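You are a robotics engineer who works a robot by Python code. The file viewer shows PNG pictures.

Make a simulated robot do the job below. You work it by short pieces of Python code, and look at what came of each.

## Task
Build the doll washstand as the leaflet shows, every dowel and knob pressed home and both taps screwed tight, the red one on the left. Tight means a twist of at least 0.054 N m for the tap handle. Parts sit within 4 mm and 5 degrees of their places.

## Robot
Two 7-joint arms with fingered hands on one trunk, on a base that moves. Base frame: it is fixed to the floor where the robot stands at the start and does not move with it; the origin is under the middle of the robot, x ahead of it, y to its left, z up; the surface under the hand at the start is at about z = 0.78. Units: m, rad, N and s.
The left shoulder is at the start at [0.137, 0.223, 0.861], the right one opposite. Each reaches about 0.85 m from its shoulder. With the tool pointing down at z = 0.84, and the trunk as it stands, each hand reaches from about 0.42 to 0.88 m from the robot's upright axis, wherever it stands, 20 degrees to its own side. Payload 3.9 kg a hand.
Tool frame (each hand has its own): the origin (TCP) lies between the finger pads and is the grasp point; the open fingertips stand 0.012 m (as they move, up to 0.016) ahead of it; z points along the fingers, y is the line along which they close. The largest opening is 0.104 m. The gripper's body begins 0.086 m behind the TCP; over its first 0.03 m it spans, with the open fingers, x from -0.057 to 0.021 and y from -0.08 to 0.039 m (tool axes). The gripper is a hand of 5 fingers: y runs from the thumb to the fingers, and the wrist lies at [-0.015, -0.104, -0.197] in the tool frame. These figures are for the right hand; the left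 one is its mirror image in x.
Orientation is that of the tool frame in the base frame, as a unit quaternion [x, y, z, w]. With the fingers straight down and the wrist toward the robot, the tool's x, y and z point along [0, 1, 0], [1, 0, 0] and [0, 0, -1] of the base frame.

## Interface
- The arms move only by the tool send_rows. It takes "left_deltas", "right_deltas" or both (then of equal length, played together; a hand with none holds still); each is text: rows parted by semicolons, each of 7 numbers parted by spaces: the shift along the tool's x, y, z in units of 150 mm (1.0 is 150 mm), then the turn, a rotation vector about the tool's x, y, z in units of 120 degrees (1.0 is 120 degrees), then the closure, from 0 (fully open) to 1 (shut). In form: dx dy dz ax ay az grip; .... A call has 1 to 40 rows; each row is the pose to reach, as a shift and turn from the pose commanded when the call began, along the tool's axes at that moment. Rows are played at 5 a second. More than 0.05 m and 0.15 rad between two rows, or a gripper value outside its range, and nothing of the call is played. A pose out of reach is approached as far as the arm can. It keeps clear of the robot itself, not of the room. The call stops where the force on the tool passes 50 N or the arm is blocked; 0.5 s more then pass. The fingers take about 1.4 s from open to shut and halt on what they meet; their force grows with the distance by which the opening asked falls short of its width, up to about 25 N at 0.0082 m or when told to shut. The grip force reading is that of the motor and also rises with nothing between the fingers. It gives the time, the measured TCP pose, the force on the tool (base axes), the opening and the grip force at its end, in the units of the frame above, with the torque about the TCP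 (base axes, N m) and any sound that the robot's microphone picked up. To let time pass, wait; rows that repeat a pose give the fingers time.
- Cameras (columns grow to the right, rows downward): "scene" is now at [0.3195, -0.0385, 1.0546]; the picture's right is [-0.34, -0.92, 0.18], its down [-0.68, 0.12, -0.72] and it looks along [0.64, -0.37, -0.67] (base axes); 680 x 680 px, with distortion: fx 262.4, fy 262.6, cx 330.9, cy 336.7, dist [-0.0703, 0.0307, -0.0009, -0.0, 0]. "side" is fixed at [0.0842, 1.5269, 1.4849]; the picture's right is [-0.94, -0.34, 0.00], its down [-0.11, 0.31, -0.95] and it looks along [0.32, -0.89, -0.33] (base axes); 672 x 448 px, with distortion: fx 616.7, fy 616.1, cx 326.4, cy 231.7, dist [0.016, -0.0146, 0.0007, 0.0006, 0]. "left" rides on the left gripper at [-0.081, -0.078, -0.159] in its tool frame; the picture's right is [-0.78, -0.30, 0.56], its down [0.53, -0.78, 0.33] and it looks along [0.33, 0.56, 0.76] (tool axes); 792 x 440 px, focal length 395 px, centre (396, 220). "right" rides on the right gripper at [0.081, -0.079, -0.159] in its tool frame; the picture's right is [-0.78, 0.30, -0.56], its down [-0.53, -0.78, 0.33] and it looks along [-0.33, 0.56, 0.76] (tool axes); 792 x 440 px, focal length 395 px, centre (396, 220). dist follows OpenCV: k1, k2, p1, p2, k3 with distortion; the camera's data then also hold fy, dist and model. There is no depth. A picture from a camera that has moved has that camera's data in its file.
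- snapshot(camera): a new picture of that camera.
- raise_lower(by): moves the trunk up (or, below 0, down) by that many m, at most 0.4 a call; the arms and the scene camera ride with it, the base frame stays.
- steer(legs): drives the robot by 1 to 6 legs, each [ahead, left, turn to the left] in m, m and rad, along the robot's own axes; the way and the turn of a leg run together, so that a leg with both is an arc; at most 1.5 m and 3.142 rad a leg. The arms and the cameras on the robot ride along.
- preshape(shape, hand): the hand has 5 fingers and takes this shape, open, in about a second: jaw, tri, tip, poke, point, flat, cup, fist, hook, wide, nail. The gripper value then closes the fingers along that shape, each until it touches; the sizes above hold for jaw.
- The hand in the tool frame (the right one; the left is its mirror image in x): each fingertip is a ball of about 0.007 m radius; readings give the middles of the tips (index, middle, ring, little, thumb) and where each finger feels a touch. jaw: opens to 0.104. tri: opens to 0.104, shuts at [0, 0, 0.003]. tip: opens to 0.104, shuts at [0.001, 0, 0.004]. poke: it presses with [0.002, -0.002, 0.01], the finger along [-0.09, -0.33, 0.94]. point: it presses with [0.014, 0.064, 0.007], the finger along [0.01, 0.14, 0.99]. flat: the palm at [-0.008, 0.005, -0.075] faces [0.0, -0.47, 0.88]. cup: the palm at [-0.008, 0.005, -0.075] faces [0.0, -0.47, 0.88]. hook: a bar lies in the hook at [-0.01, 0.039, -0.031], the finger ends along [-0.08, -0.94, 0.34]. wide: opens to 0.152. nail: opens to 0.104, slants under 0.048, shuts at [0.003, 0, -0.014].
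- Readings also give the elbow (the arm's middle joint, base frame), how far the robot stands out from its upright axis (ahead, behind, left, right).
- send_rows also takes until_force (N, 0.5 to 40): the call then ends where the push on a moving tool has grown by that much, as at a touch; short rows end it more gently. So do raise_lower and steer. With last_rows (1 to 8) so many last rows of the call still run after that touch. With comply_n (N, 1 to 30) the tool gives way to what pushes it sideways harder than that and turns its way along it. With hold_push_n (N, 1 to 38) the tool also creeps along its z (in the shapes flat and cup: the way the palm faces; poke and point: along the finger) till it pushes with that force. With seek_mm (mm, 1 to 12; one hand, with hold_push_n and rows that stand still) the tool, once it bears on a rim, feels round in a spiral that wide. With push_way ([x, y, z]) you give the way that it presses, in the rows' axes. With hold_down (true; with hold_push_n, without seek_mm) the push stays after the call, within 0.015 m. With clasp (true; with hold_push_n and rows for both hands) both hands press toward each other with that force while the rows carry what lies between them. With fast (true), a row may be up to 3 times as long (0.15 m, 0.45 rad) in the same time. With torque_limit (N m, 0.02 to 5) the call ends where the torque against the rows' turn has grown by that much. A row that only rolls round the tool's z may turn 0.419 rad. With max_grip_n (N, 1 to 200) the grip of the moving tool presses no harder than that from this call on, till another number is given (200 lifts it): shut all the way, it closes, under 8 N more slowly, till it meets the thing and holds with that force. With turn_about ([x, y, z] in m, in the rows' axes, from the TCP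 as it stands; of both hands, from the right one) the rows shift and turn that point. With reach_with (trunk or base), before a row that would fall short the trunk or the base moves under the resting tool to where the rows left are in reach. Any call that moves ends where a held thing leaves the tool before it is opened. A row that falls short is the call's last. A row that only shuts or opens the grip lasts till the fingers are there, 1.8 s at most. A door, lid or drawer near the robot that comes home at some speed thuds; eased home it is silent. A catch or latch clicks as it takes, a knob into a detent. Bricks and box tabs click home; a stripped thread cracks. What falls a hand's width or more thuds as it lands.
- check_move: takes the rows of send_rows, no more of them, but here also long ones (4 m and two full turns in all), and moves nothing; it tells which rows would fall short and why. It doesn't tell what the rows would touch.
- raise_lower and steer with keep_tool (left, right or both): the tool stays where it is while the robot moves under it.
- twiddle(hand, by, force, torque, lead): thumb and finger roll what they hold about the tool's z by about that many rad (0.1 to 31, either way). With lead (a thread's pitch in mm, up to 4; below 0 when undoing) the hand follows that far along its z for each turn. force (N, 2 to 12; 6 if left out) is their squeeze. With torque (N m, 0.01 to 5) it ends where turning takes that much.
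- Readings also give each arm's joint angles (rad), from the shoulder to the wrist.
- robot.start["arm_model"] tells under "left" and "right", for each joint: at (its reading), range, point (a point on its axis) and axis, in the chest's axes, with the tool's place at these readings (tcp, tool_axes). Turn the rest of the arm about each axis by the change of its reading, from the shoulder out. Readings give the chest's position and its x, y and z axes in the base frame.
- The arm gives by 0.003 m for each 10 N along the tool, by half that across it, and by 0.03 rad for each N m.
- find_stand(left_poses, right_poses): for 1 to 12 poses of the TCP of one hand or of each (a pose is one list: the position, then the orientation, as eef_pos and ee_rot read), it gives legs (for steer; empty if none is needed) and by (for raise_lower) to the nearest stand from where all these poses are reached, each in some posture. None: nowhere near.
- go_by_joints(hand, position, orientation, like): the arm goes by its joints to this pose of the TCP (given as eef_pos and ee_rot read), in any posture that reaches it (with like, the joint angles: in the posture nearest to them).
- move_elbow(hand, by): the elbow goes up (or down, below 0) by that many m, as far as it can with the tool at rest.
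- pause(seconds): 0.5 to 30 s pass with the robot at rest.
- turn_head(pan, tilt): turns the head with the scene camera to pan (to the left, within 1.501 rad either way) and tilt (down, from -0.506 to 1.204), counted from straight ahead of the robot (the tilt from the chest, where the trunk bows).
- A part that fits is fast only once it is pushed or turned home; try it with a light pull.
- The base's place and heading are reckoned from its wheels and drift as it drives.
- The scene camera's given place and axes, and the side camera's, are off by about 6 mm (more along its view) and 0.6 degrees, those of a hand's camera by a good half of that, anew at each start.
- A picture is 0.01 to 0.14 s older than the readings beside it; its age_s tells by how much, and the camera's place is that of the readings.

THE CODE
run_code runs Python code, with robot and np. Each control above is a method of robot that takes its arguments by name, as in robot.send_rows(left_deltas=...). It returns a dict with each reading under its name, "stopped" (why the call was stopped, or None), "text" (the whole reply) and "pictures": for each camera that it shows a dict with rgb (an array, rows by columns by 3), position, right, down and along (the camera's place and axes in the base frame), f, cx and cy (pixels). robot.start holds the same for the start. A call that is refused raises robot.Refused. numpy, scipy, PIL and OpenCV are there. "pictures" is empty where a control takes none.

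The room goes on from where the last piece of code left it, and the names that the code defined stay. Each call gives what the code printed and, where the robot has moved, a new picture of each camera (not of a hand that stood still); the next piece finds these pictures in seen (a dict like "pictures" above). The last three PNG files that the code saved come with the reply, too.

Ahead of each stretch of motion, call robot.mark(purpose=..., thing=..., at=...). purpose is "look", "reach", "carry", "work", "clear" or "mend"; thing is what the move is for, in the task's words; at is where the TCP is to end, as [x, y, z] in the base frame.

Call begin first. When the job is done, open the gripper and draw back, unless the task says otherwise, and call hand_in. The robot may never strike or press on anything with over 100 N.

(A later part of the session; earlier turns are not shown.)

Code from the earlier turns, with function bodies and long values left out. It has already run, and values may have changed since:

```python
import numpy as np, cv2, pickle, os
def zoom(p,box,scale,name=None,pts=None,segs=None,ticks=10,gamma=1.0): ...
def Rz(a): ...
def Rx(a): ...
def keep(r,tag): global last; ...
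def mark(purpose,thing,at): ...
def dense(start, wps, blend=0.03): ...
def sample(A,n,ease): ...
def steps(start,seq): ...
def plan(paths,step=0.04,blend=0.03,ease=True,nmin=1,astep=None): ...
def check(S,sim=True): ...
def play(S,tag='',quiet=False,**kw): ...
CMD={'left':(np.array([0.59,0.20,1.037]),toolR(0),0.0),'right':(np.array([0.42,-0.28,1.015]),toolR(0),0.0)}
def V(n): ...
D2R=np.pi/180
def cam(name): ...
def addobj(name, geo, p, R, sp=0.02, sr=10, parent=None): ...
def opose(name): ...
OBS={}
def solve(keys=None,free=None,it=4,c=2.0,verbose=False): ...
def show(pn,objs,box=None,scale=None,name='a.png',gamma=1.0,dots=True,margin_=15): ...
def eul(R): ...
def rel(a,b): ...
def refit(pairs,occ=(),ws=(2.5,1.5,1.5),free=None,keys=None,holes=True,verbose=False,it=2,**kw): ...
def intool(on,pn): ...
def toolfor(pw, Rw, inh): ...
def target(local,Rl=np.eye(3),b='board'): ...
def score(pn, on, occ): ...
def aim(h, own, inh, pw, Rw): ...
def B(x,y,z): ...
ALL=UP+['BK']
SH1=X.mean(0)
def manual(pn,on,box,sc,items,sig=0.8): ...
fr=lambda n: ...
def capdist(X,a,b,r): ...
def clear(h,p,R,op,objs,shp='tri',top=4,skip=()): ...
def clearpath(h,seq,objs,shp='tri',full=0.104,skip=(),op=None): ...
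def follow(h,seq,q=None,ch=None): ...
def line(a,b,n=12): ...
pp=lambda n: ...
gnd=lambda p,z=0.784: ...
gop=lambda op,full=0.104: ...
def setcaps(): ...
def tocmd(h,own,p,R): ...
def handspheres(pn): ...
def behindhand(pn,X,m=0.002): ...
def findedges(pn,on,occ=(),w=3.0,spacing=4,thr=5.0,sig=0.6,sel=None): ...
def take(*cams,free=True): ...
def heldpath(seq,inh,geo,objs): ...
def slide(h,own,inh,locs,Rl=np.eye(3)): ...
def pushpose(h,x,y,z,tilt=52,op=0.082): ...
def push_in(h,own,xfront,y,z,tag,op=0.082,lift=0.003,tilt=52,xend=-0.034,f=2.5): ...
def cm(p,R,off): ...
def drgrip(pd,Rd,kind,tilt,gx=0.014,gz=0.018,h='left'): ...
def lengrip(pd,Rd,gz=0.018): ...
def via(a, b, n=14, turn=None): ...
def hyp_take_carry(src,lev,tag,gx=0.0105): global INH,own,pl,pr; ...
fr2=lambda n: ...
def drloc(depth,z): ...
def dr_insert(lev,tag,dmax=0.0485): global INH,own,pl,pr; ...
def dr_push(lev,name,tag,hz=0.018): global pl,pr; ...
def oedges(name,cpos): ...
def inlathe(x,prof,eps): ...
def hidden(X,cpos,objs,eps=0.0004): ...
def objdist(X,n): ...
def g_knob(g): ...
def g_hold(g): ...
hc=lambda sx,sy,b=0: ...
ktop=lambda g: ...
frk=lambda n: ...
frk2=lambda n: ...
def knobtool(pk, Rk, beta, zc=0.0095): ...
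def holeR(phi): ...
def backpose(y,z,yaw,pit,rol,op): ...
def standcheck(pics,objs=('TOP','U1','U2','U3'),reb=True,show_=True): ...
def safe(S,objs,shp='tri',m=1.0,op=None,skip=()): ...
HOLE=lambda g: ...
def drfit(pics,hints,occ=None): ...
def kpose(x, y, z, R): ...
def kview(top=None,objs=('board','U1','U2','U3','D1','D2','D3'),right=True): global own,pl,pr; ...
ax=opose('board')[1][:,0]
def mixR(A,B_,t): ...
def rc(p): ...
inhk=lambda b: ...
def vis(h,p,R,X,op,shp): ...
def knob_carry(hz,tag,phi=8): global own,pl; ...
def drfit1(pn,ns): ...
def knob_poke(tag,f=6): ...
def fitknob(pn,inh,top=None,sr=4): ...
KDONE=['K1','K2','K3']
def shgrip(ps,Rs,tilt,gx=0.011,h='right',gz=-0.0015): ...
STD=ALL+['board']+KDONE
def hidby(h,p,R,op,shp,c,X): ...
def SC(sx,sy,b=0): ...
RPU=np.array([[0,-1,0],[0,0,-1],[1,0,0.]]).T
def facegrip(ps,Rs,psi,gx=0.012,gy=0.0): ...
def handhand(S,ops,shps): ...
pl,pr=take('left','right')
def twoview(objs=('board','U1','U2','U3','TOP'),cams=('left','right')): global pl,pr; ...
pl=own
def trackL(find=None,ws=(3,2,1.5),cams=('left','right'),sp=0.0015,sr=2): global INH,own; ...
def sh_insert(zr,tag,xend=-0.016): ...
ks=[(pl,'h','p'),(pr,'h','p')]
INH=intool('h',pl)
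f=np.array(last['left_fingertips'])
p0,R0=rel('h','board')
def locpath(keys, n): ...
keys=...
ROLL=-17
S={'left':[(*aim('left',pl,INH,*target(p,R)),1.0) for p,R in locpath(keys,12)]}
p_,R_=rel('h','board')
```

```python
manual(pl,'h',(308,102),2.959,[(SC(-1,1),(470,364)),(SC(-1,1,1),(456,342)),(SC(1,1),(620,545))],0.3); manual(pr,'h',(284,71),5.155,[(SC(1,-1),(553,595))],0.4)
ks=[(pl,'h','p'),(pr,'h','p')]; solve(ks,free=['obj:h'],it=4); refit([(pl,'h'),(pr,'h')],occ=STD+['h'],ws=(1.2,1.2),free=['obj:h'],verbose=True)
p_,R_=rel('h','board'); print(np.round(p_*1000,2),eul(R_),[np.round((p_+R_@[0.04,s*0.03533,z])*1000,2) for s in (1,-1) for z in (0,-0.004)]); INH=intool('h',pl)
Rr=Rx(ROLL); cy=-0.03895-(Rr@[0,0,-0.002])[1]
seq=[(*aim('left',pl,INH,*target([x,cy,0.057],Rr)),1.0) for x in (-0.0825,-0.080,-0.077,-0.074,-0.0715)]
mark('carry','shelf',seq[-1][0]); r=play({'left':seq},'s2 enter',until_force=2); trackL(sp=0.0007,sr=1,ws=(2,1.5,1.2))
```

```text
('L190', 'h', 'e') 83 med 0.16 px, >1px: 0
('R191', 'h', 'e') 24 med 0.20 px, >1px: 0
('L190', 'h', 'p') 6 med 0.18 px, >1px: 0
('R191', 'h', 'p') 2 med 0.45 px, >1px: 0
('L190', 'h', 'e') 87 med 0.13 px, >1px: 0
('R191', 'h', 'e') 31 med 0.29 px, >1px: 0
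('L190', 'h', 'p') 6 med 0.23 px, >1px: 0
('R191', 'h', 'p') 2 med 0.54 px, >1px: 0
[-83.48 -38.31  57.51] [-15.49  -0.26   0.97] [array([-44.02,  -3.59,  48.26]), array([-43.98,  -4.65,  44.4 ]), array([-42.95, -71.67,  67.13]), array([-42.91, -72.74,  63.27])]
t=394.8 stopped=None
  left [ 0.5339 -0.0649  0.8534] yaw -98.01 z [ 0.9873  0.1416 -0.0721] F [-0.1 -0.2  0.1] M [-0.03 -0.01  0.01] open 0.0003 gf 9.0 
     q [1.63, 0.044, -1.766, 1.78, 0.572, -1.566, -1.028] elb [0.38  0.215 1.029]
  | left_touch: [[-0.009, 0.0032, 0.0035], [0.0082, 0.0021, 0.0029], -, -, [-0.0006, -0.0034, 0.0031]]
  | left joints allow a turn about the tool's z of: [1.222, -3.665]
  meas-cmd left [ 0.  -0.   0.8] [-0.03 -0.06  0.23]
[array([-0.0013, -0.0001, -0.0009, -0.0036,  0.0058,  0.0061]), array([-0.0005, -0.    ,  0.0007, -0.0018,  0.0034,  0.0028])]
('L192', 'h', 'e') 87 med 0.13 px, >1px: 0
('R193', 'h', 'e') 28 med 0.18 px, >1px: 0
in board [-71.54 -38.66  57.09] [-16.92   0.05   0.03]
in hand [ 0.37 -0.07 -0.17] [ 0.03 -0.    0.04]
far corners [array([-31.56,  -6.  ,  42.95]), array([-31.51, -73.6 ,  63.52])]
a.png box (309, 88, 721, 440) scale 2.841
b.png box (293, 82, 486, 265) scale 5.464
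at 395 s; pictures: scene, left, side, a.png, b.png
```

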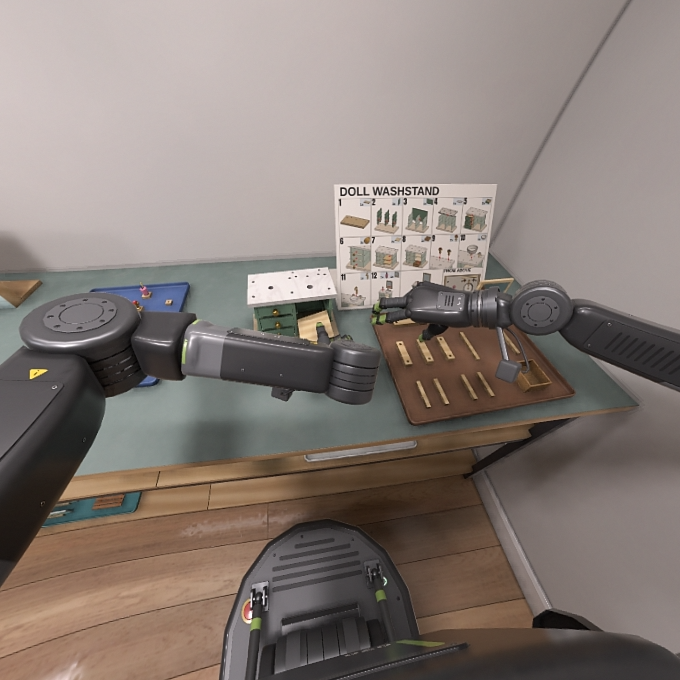

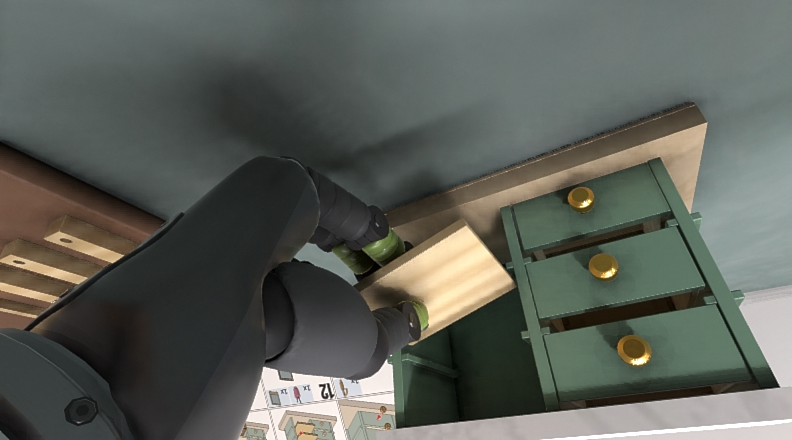

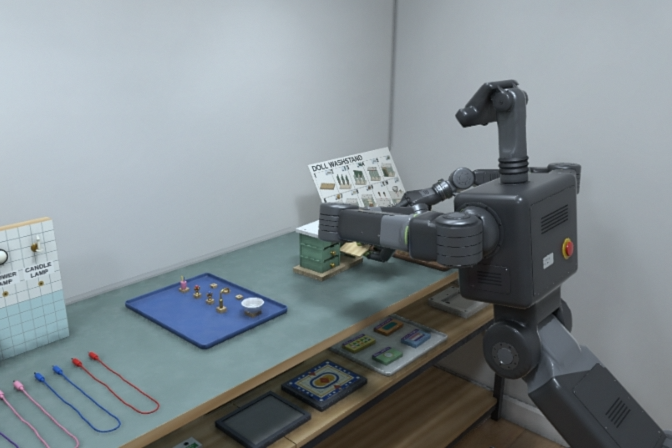

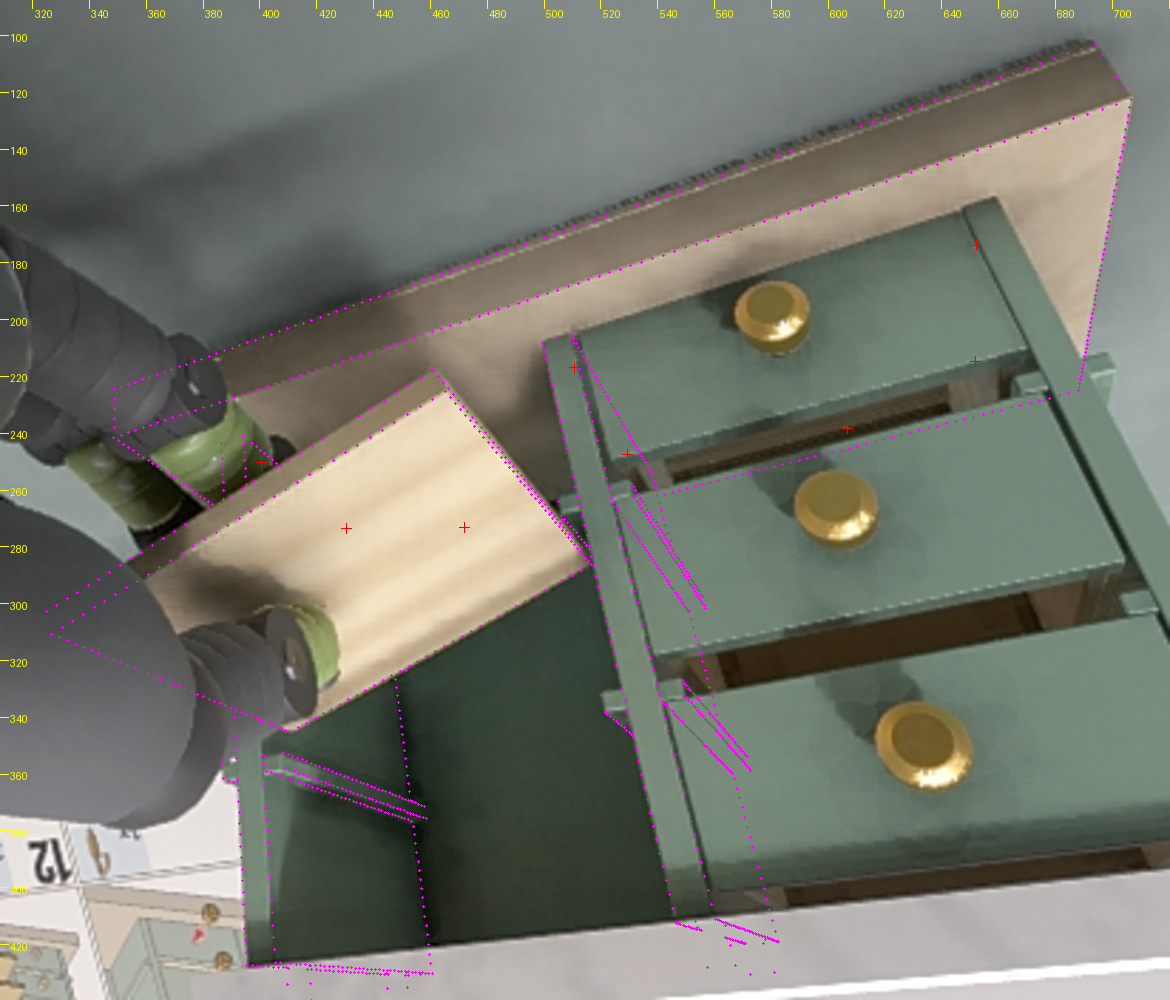

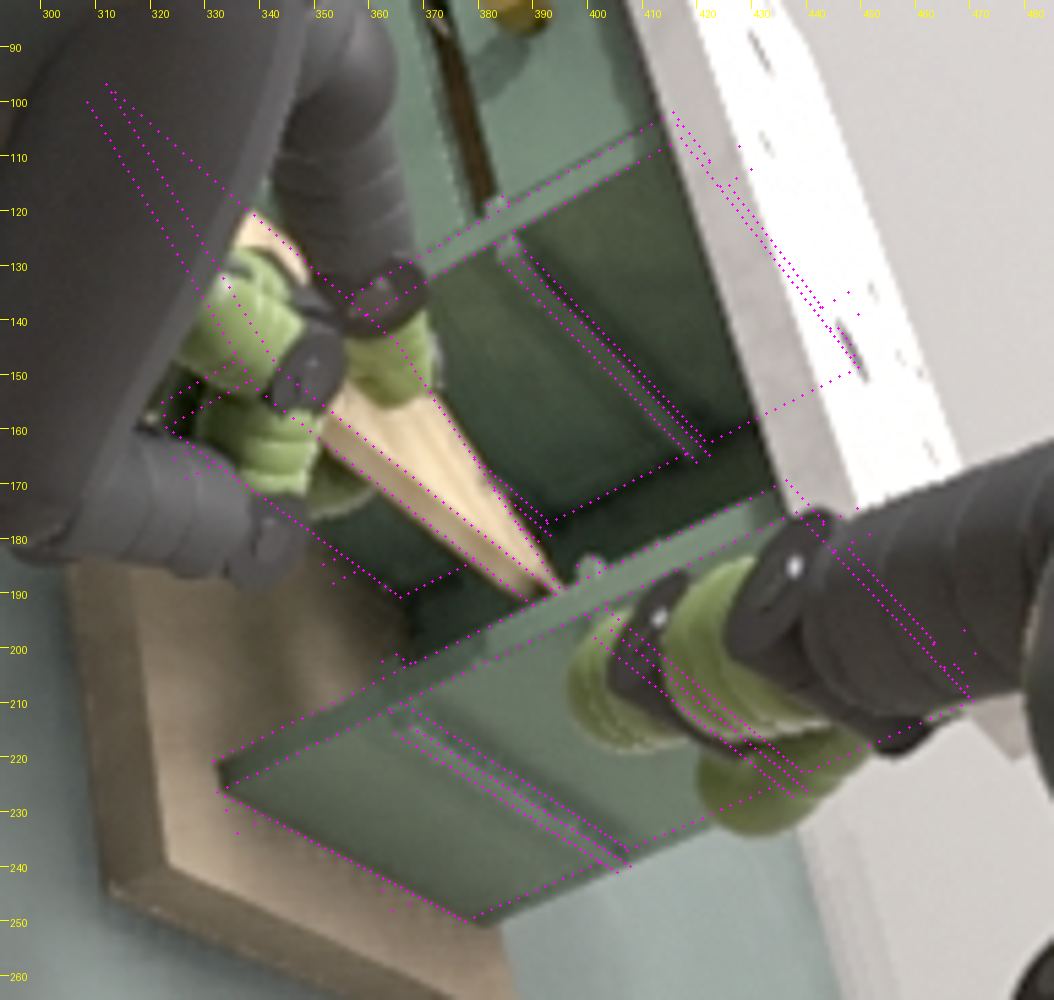

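```python
def rolled(x,ro,zb):
    Rr=Rx(ro); return target([x,-0.03895-(Rr@[0,0,-0.002])[1],zb+0.03533*abs(np.sin(ro*D2R))+0.004*np.cos(ro*D2R)],Rr)
L=[(-0.067,-16.5,0.0425),(-0.061,-15,0.0418),(-0.055,-12.5,0.041),(-0.049,-9.5,0.0403),(-0.0435,-6.5,0.0397),(-0.0385,-3.8,0.0392),(-0.0345,-1.8,0.0387),(-0.0315,-0.5,0.0383),(-0.030,0,0.038)]
S={'left':[(*aim('left',pl,INH,*rolled(*l)),1.0) for l in L]}
if check(S): mark('carry','shelf',S['left'][-1][0]); r=play(S,'s2 slide',until_force=3); trackL(sp=0.001,sr=1.5,ws=(3,2,1.5,1.2))
```

```text
left 9 rows; sim err 0.0002 margin 0.33 elbow zmin 1.03 q end [ 1.65 -0.07 -1.86  1.51  0.66 -1.55 -1.28] elb [0.38 0.18 1.03]
every row is in reach
t=397.3 stopped=None
  left [ 0.5752 -0.0642  0.8351] yaw 140.28 z [ 0.9867  0.1565 -0.0436] F [-0.1 -0.5  0.5] M [ 0.   -0.03  0.01] open 0.0002 gf 9.0 
     q [1.567, -0.051, -1.761, 1.518, 0.567, -1.621, -1.347] elb [0.375 0.183 1.007]
  | left_touch: [[-0.0086, 0.002, 0.0043], [0.009, 0.0007, 0.0043], -, -, [0.0007, -0.0032, 0.003]]
  | left joints allow a turn about the tool's z of: [1.047, -3.665]
  meas-cmd left [-0.1 -1.3  1.4] [-0.09 -0.09  0.12]
[array([-0.0015, -0.0002, -0.0017, -0.003 ,  0.0057,  0.0073]), array([-0.0004,  0.0002,  0.0006, -0.0014,  0.0022,  0.0018])]
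('L194', 'h', 'e') 86 med 0.11 px, >1px: 0
('R195', 'h', 'e') 9 med 0.29 px, >1px: 0
in board [-30.85 -38.95  43.06] [-0.14  0.05  0.36]
in hand [-0.25 -0.89 -0.48] [-0.14 -0.1   0.38]
far corners [array([ 8.92, -3.38, 38.93]), array([  9.37, -74.04,  39.11])]
a.png box (272, 11, 660, 440) scale 2.331
b.png box (306, 87, 485, 265) scale 5.618
at 397 s; pictures: scene, left, side, a.png, b.png
```

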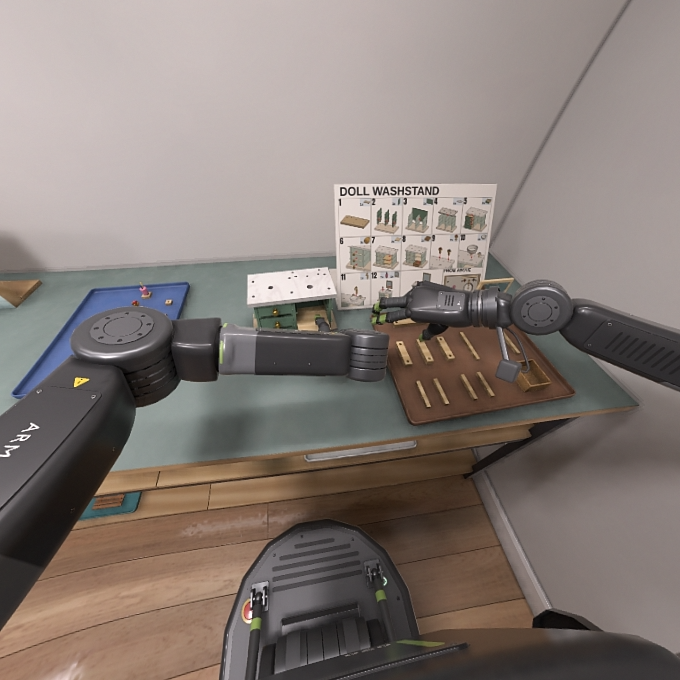

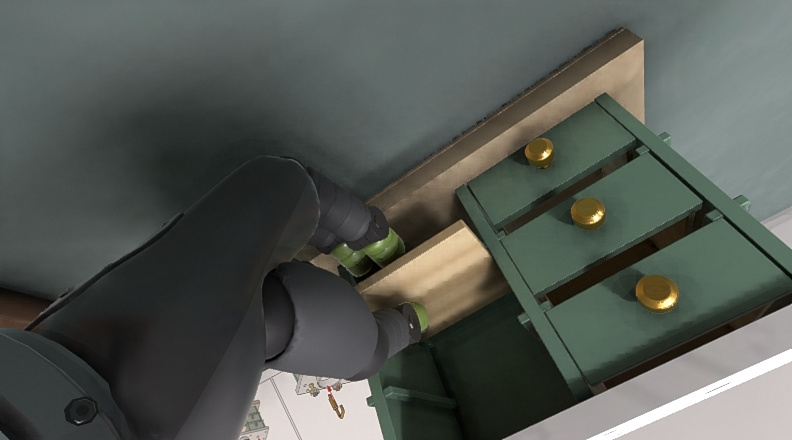

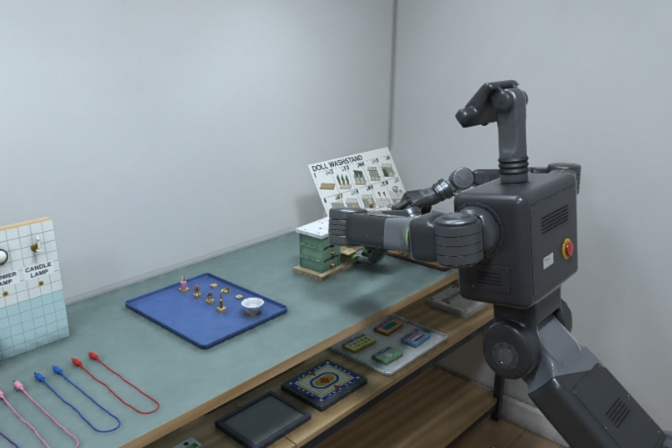

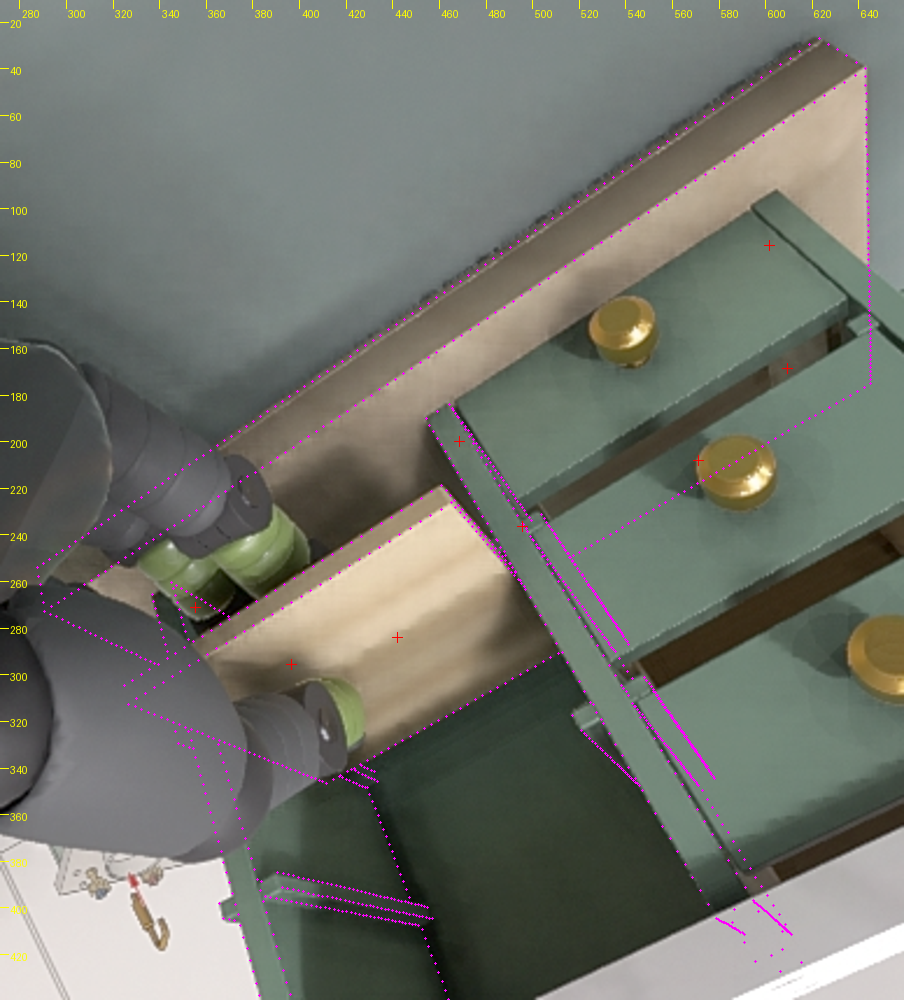

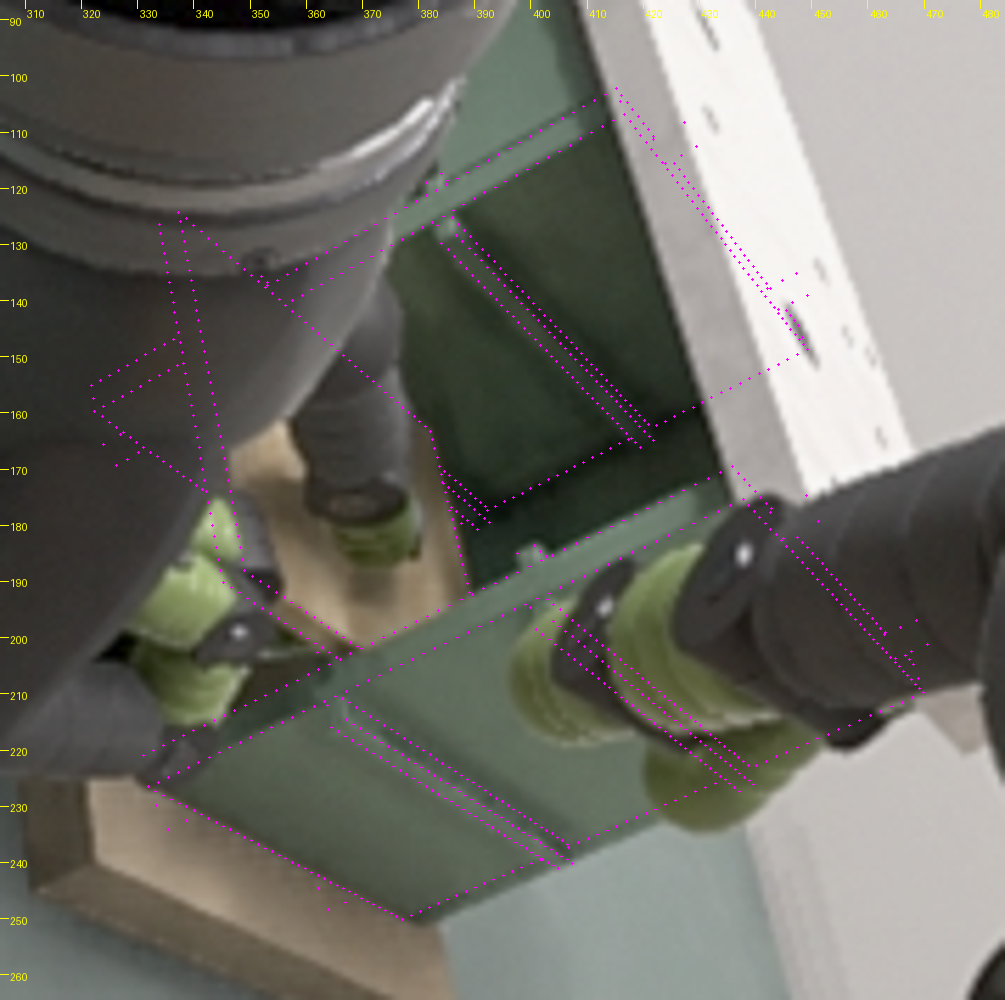

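```python
def sh_release(tag,psi=-3):
    global PUSH
    p_,R_=rel('h','board'); zr=0.038 if p_[2]<0.06 else 0.0758; xf=p_[0]-0.040; p,R,_=CMD['left']; p=p+[0,0,zr+0.0043-p_[2]]; go_=gop(0.015)
    Rp=opose('board')[1]@Rz(psi)@RPU
    PUSH=lambda x:tocmd('left',pl,B(x,-0.039,zr+0.002)-Rp@np.array([0,-0.0005,0.0095]),Rp)
    A=PUSH(xf-0.008); Bq=PUSH(-0.0415); CMD0=CMD['left']
    print(clear('left',B(-0.039,-0.039,zr+0.002)-Rp@np.array([0,-0.0005,0.0095]),Rp,0.0,STD+['table'],'tri',3))
    mark('clear','shelf',A[0]); r=play({'left':[(p,R,1.0),(p,R,go_)]},tag+' open'); print(r['left_fingertips'])
    S=plan({'left':[(p-ax*0.02,R,go_),(A[0],A[1],go_)]},step=0.014,blend=0.008); S['left'].append((A[0],A[1],1.0))
    r=play(S,tag+' behind',max_grip_n=4)
    return r,A,Bq
r,A_,B_=sh_release('s2'); PUSHP=(A_,B_); pH,RH=opose('h')
twoview(cams=('left',))
for k in [k for k in OBS if k[1]=='h']: del OBS[k]
addobj('h','shelf',pH+[0,0,-0.001],RH,[0.003,0.0004,0.0003],0.3); refit([(pl,'h')],occ=STD+['h'],ws=(4,2,1.5),free=['obj:h'],verbose=True); print(rel('h','board')[0]*1000)
show(pl,['h','U1','U2'],name='a.png',gamma=0.7); print(intool('h',pl)[0]+intool('h',pl)[1]@[-0.04,0,-0.002])
```

```text
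[(8.1, 'table', 'm3'), (10.8, 'board', 'i2'), (16.5, 'U1', 'm1')]
t=398.9 stopped=None
  left [ 0.5739 -0.0637  0.8368] yaw 141.46 z [ 0.9869  0.1554 -0.0445] F [-1.  -1.2  7.6] M [-0.08  0.12  0.01] open 0.0152 gf 0.1 
     q [1.548, -0.047, -1.735, 1.518, 0.546, -1.632, -1.368] elb [0.373 0.187 1.001]
  | left_touch: [-, [0.0091, 0.041, -0.0157], -, -, -]
  | left joints allow a turn about the tool's z of: [1.047, -3.665]
  meas-cmd left [-1.4 -0.9  3.8] [-0.17 -0.05  0.06]
[[-0.0084, 0.0135, 0.0044], [0.0088, 0.0113, 0.0033], [0.0249, -0.0067, -0.0566], [0.0361, -0.0078, -0.062], [-0.0002, -0.016, 0.0035]]
t=401.7 stopped=None
  left [ 0.5263 -0.0522  0.8344] yaw 24.60 z [ 1.     -0.0037  0.0075] F [ 0.6 -0.6  0. ] M [0.   0.02 0.  ] open 0.0 gf 3.9 
     q [1.496, 0.087, -1.763, 1.831, 0.387, -1.655, -1.332] elb [0.371 0.227 0.985]
  | left joints allow a turn about the tool's z of: [1.222, -3.665]
  meas-cmd left [-0.7  0.2  1.3] [-0.02 -0.13  0.21]
[array([-0.0015, -0.0006, -0.0017, -0.0034,  0.005 ,  0.0061])]
('L196', 'h', 'e') 65 med 0.17 px, >1px: 0
[-29.0288 -39.4068  42.5166]
a.png box (357, 204, 635, 440) scale 4.237
[ 0.0002 -0.0014  0.0198]
at 402 s; pictures: scene, left, side, a.png
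```

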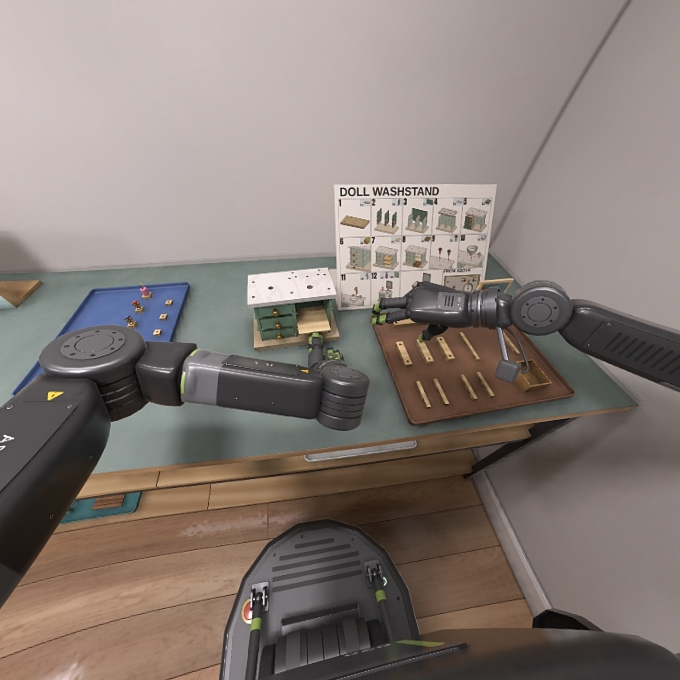

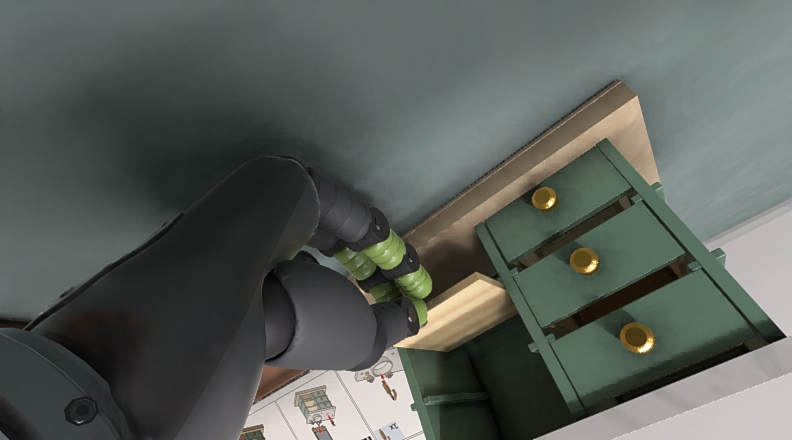

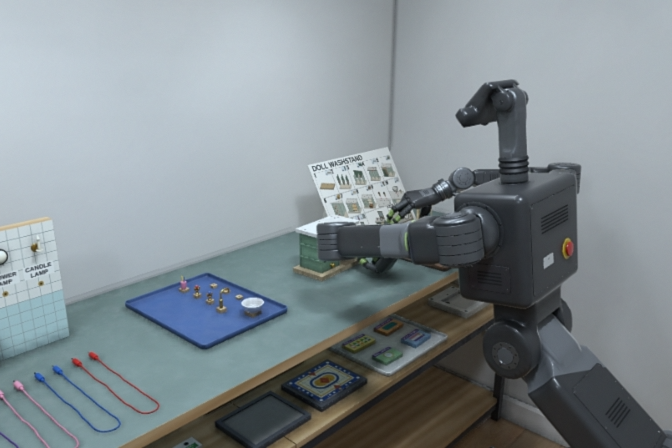

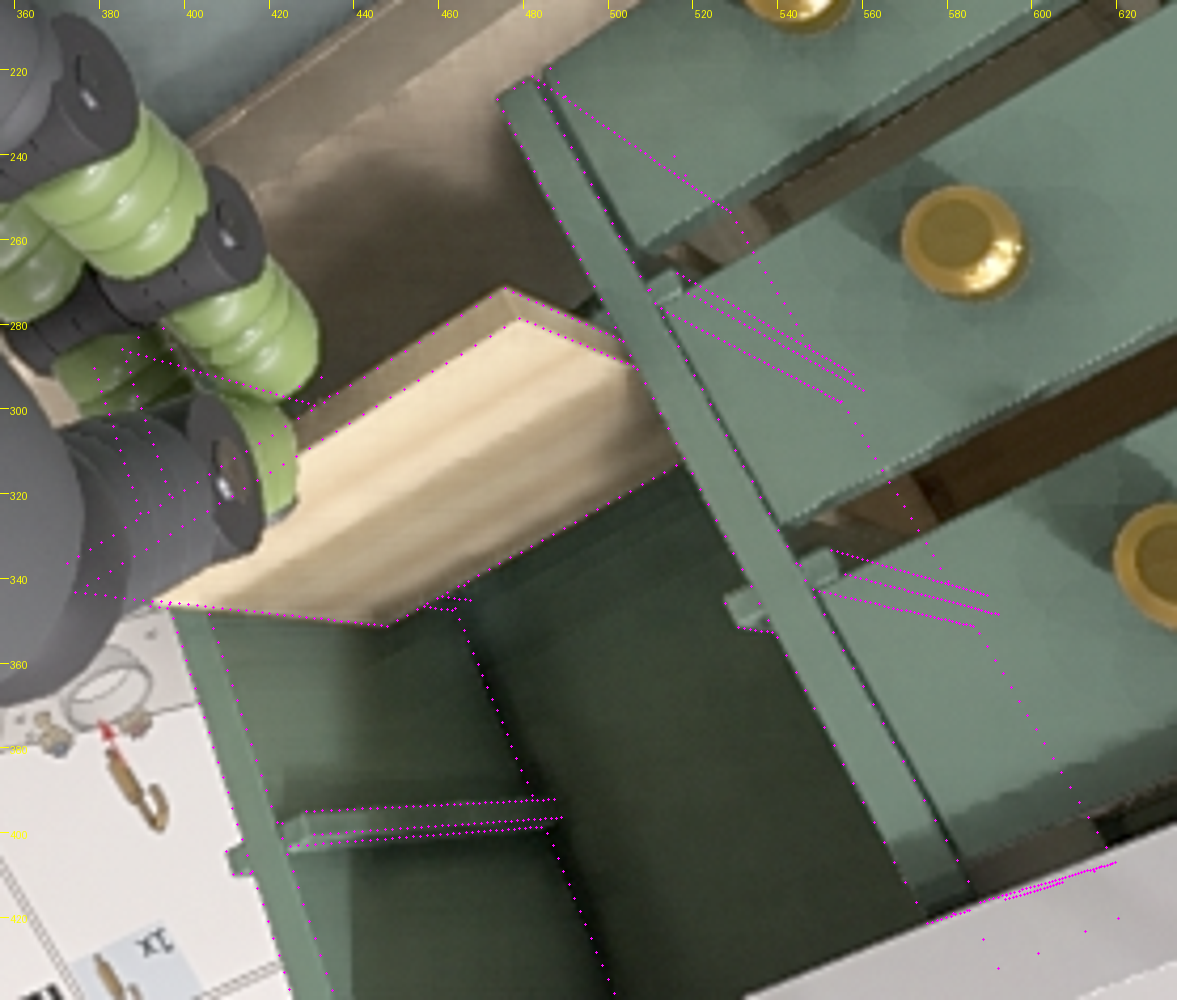

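```python
def sh_push(tag,c=0.012,xt=-0.0002):
    I=intool('h',pl); e=I[0]+I[1]@[-0.04,0,-0.002]; d=e[2]-c+(xt-rel('h','board')[0][0]); p,R,_=CMD['left']; print(d,e)
    dzz=R@np.array([0,e[1]+0.0005,0]); n=max(3,int(d/0.005)+1); xs=list(np.linspace(0,d-0.003,n+1)[1:])+[d-0.001,d]
    mark('work','shelf',p+ax*d); r=play({'left':[(p+ax*x+dzz,R,1.0) for x in xs]},tag,until_force=2.5); return r
def sh_look(x0,zr):
    twoview()
    for k in [k for k in OBS if k[1]=='h']: del OBS[k]
    best=[]
    for x in np.arange(x0-0.005,x0+0.0031,0.001):
        addobj('h','shelf',*target([x,-0.039,zr+0.0042]),[0.002,0.0004,0.0003],0.2); best.append((score(pl,'h',STD+['h'])+score(pr,'h',STD+['h']),x))
    addobj('h','shelf',*target([max(best)[1],-0.039,zr+0.0042]),[0.002,0.0004,0.0003],0.2)
    refit([(pl,'h'),(pr,'h')],occ=STD+['h'],ws=(2,1.5),free=['obj:h'],verbose=True); print(rel('h','board')[0]*1000,eul(rel('h','board')[1]))
    show(pl,['h','U1','U2'],name='a.png',gamma=0.7); show(pr,['h','U1','U2'],name='b.png',gamma=0.7)
r=sh_push('s2 push'); sh_look(0.0,0.038)
```

```text
0.036653584076998744 [ 0.0002 -0.0014  0.0198]
t=404.0 stopped=None
  left [ 0.5618 -0.0504  0.8352] yaw 24.60 z [ 1.     -0.0037  0.0075] F [-0.2  1.   0.3] M [ 0.02 -0.   -0.01] open 0.0 gf 4.3 
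     q [1.511, 0.101, -1.747, 1.731, 0.401, -1.553, -1.389] elb [0.372 0.237 0.99 ]
  | left joints allow a turn about the tool's z of: [1.396, -1.92]
  meas-cmd left [-1.8 -0.1  1.2] [-0.02 -0.13  0.21]
[array([-0.0015, -0.0002, -0.002 , -0.0028,  0.0066,  0.0058]), array([-0.0003, -0.0001,  0.0005, -0.0008,  0.0033,  0.0028])]
('L197', 'h', 'e') 29 med 0.15 px, >1px: 1
('R198', 'h', 'e') 18 med 0.29 px, >1px: 2
[  1.3842 -38.9273  42.5185] [-0.07  0.1   0.05]
a.png box (325, 184, 620, 440) scale 3.906
b.png box (307, 86, 485, 265) scale 5.587
at 404 s; pictures: scene, left, side, a.png, b.png
```

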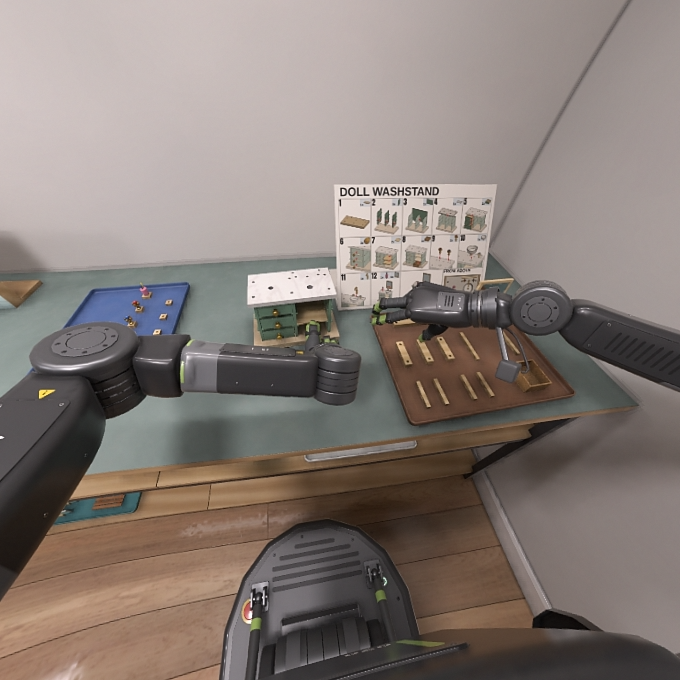

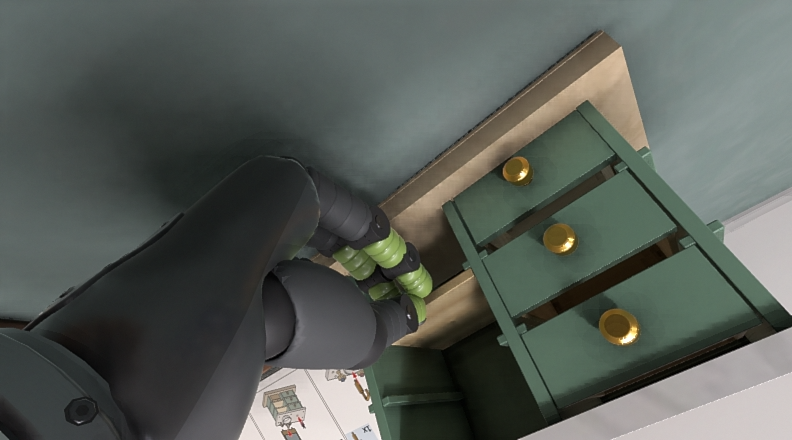

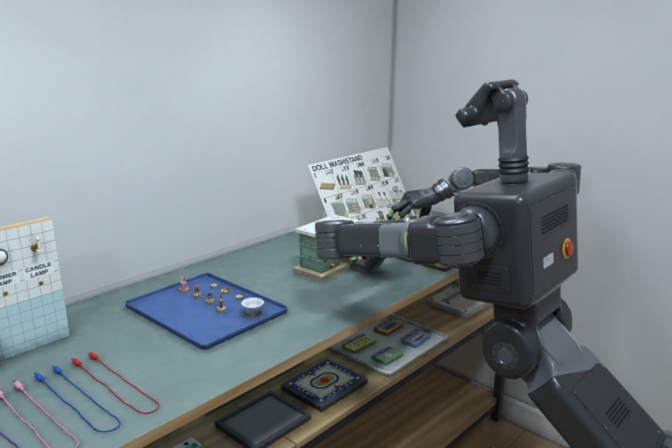

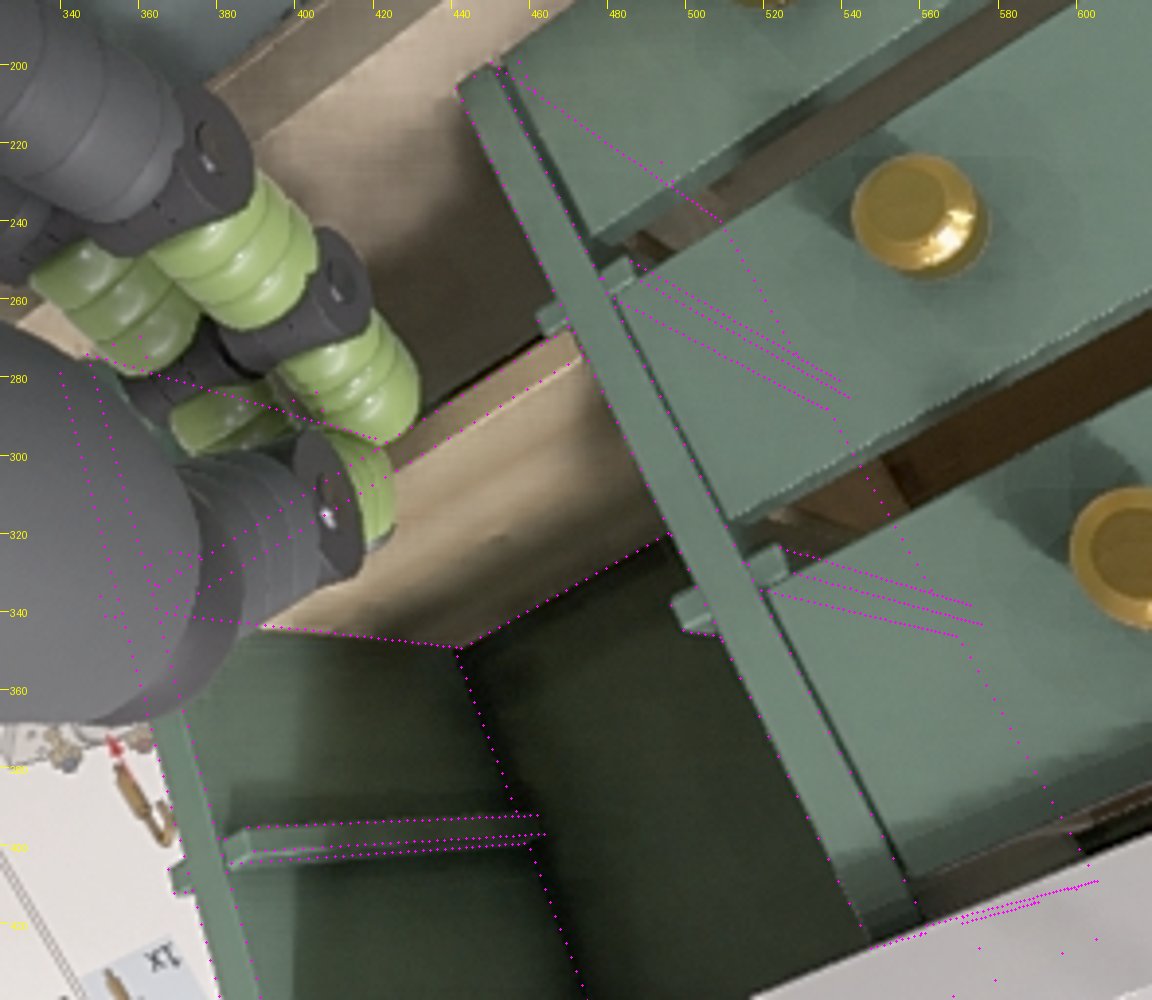

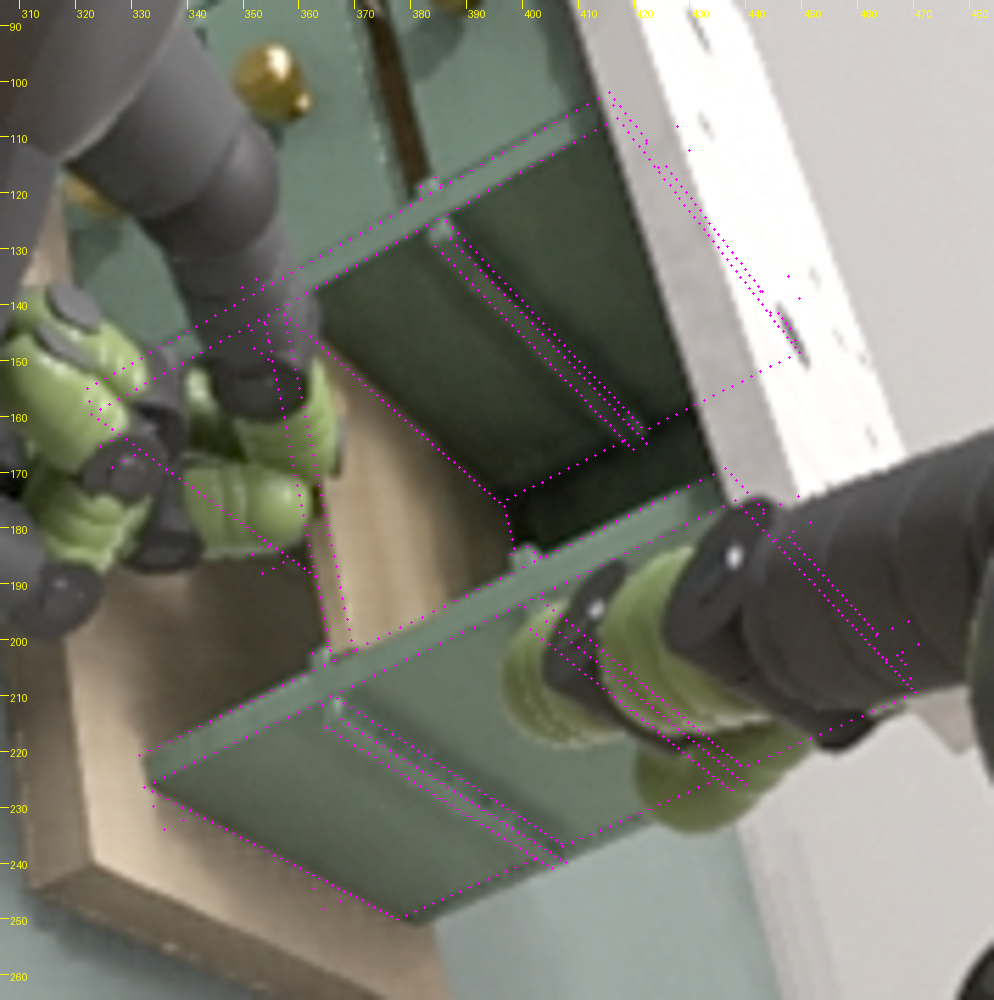

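```python
addobj('S2','shelf',[0.0012,-0.039,0.0422],np.eye(3),0.001,0.3,parent='board'); STD=ALL+['board']+KDONE+['S2']
zoom(cam('L181'),(440,205,540,285),11,'a.png',gamma=0.7); zoom(cam('R180'),(230,150,350,270),8,'b.png',gamma=0.7)
zoom(cam(pr),(300,130,380,205),12,'c.png',gamma=0.7)
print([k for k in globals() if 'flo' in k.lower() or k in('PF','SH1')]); print(SH1)
```

```text
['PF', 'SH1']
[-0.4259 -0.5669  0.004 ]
at 404 s; pictures: a.png, b.png, c.png
```

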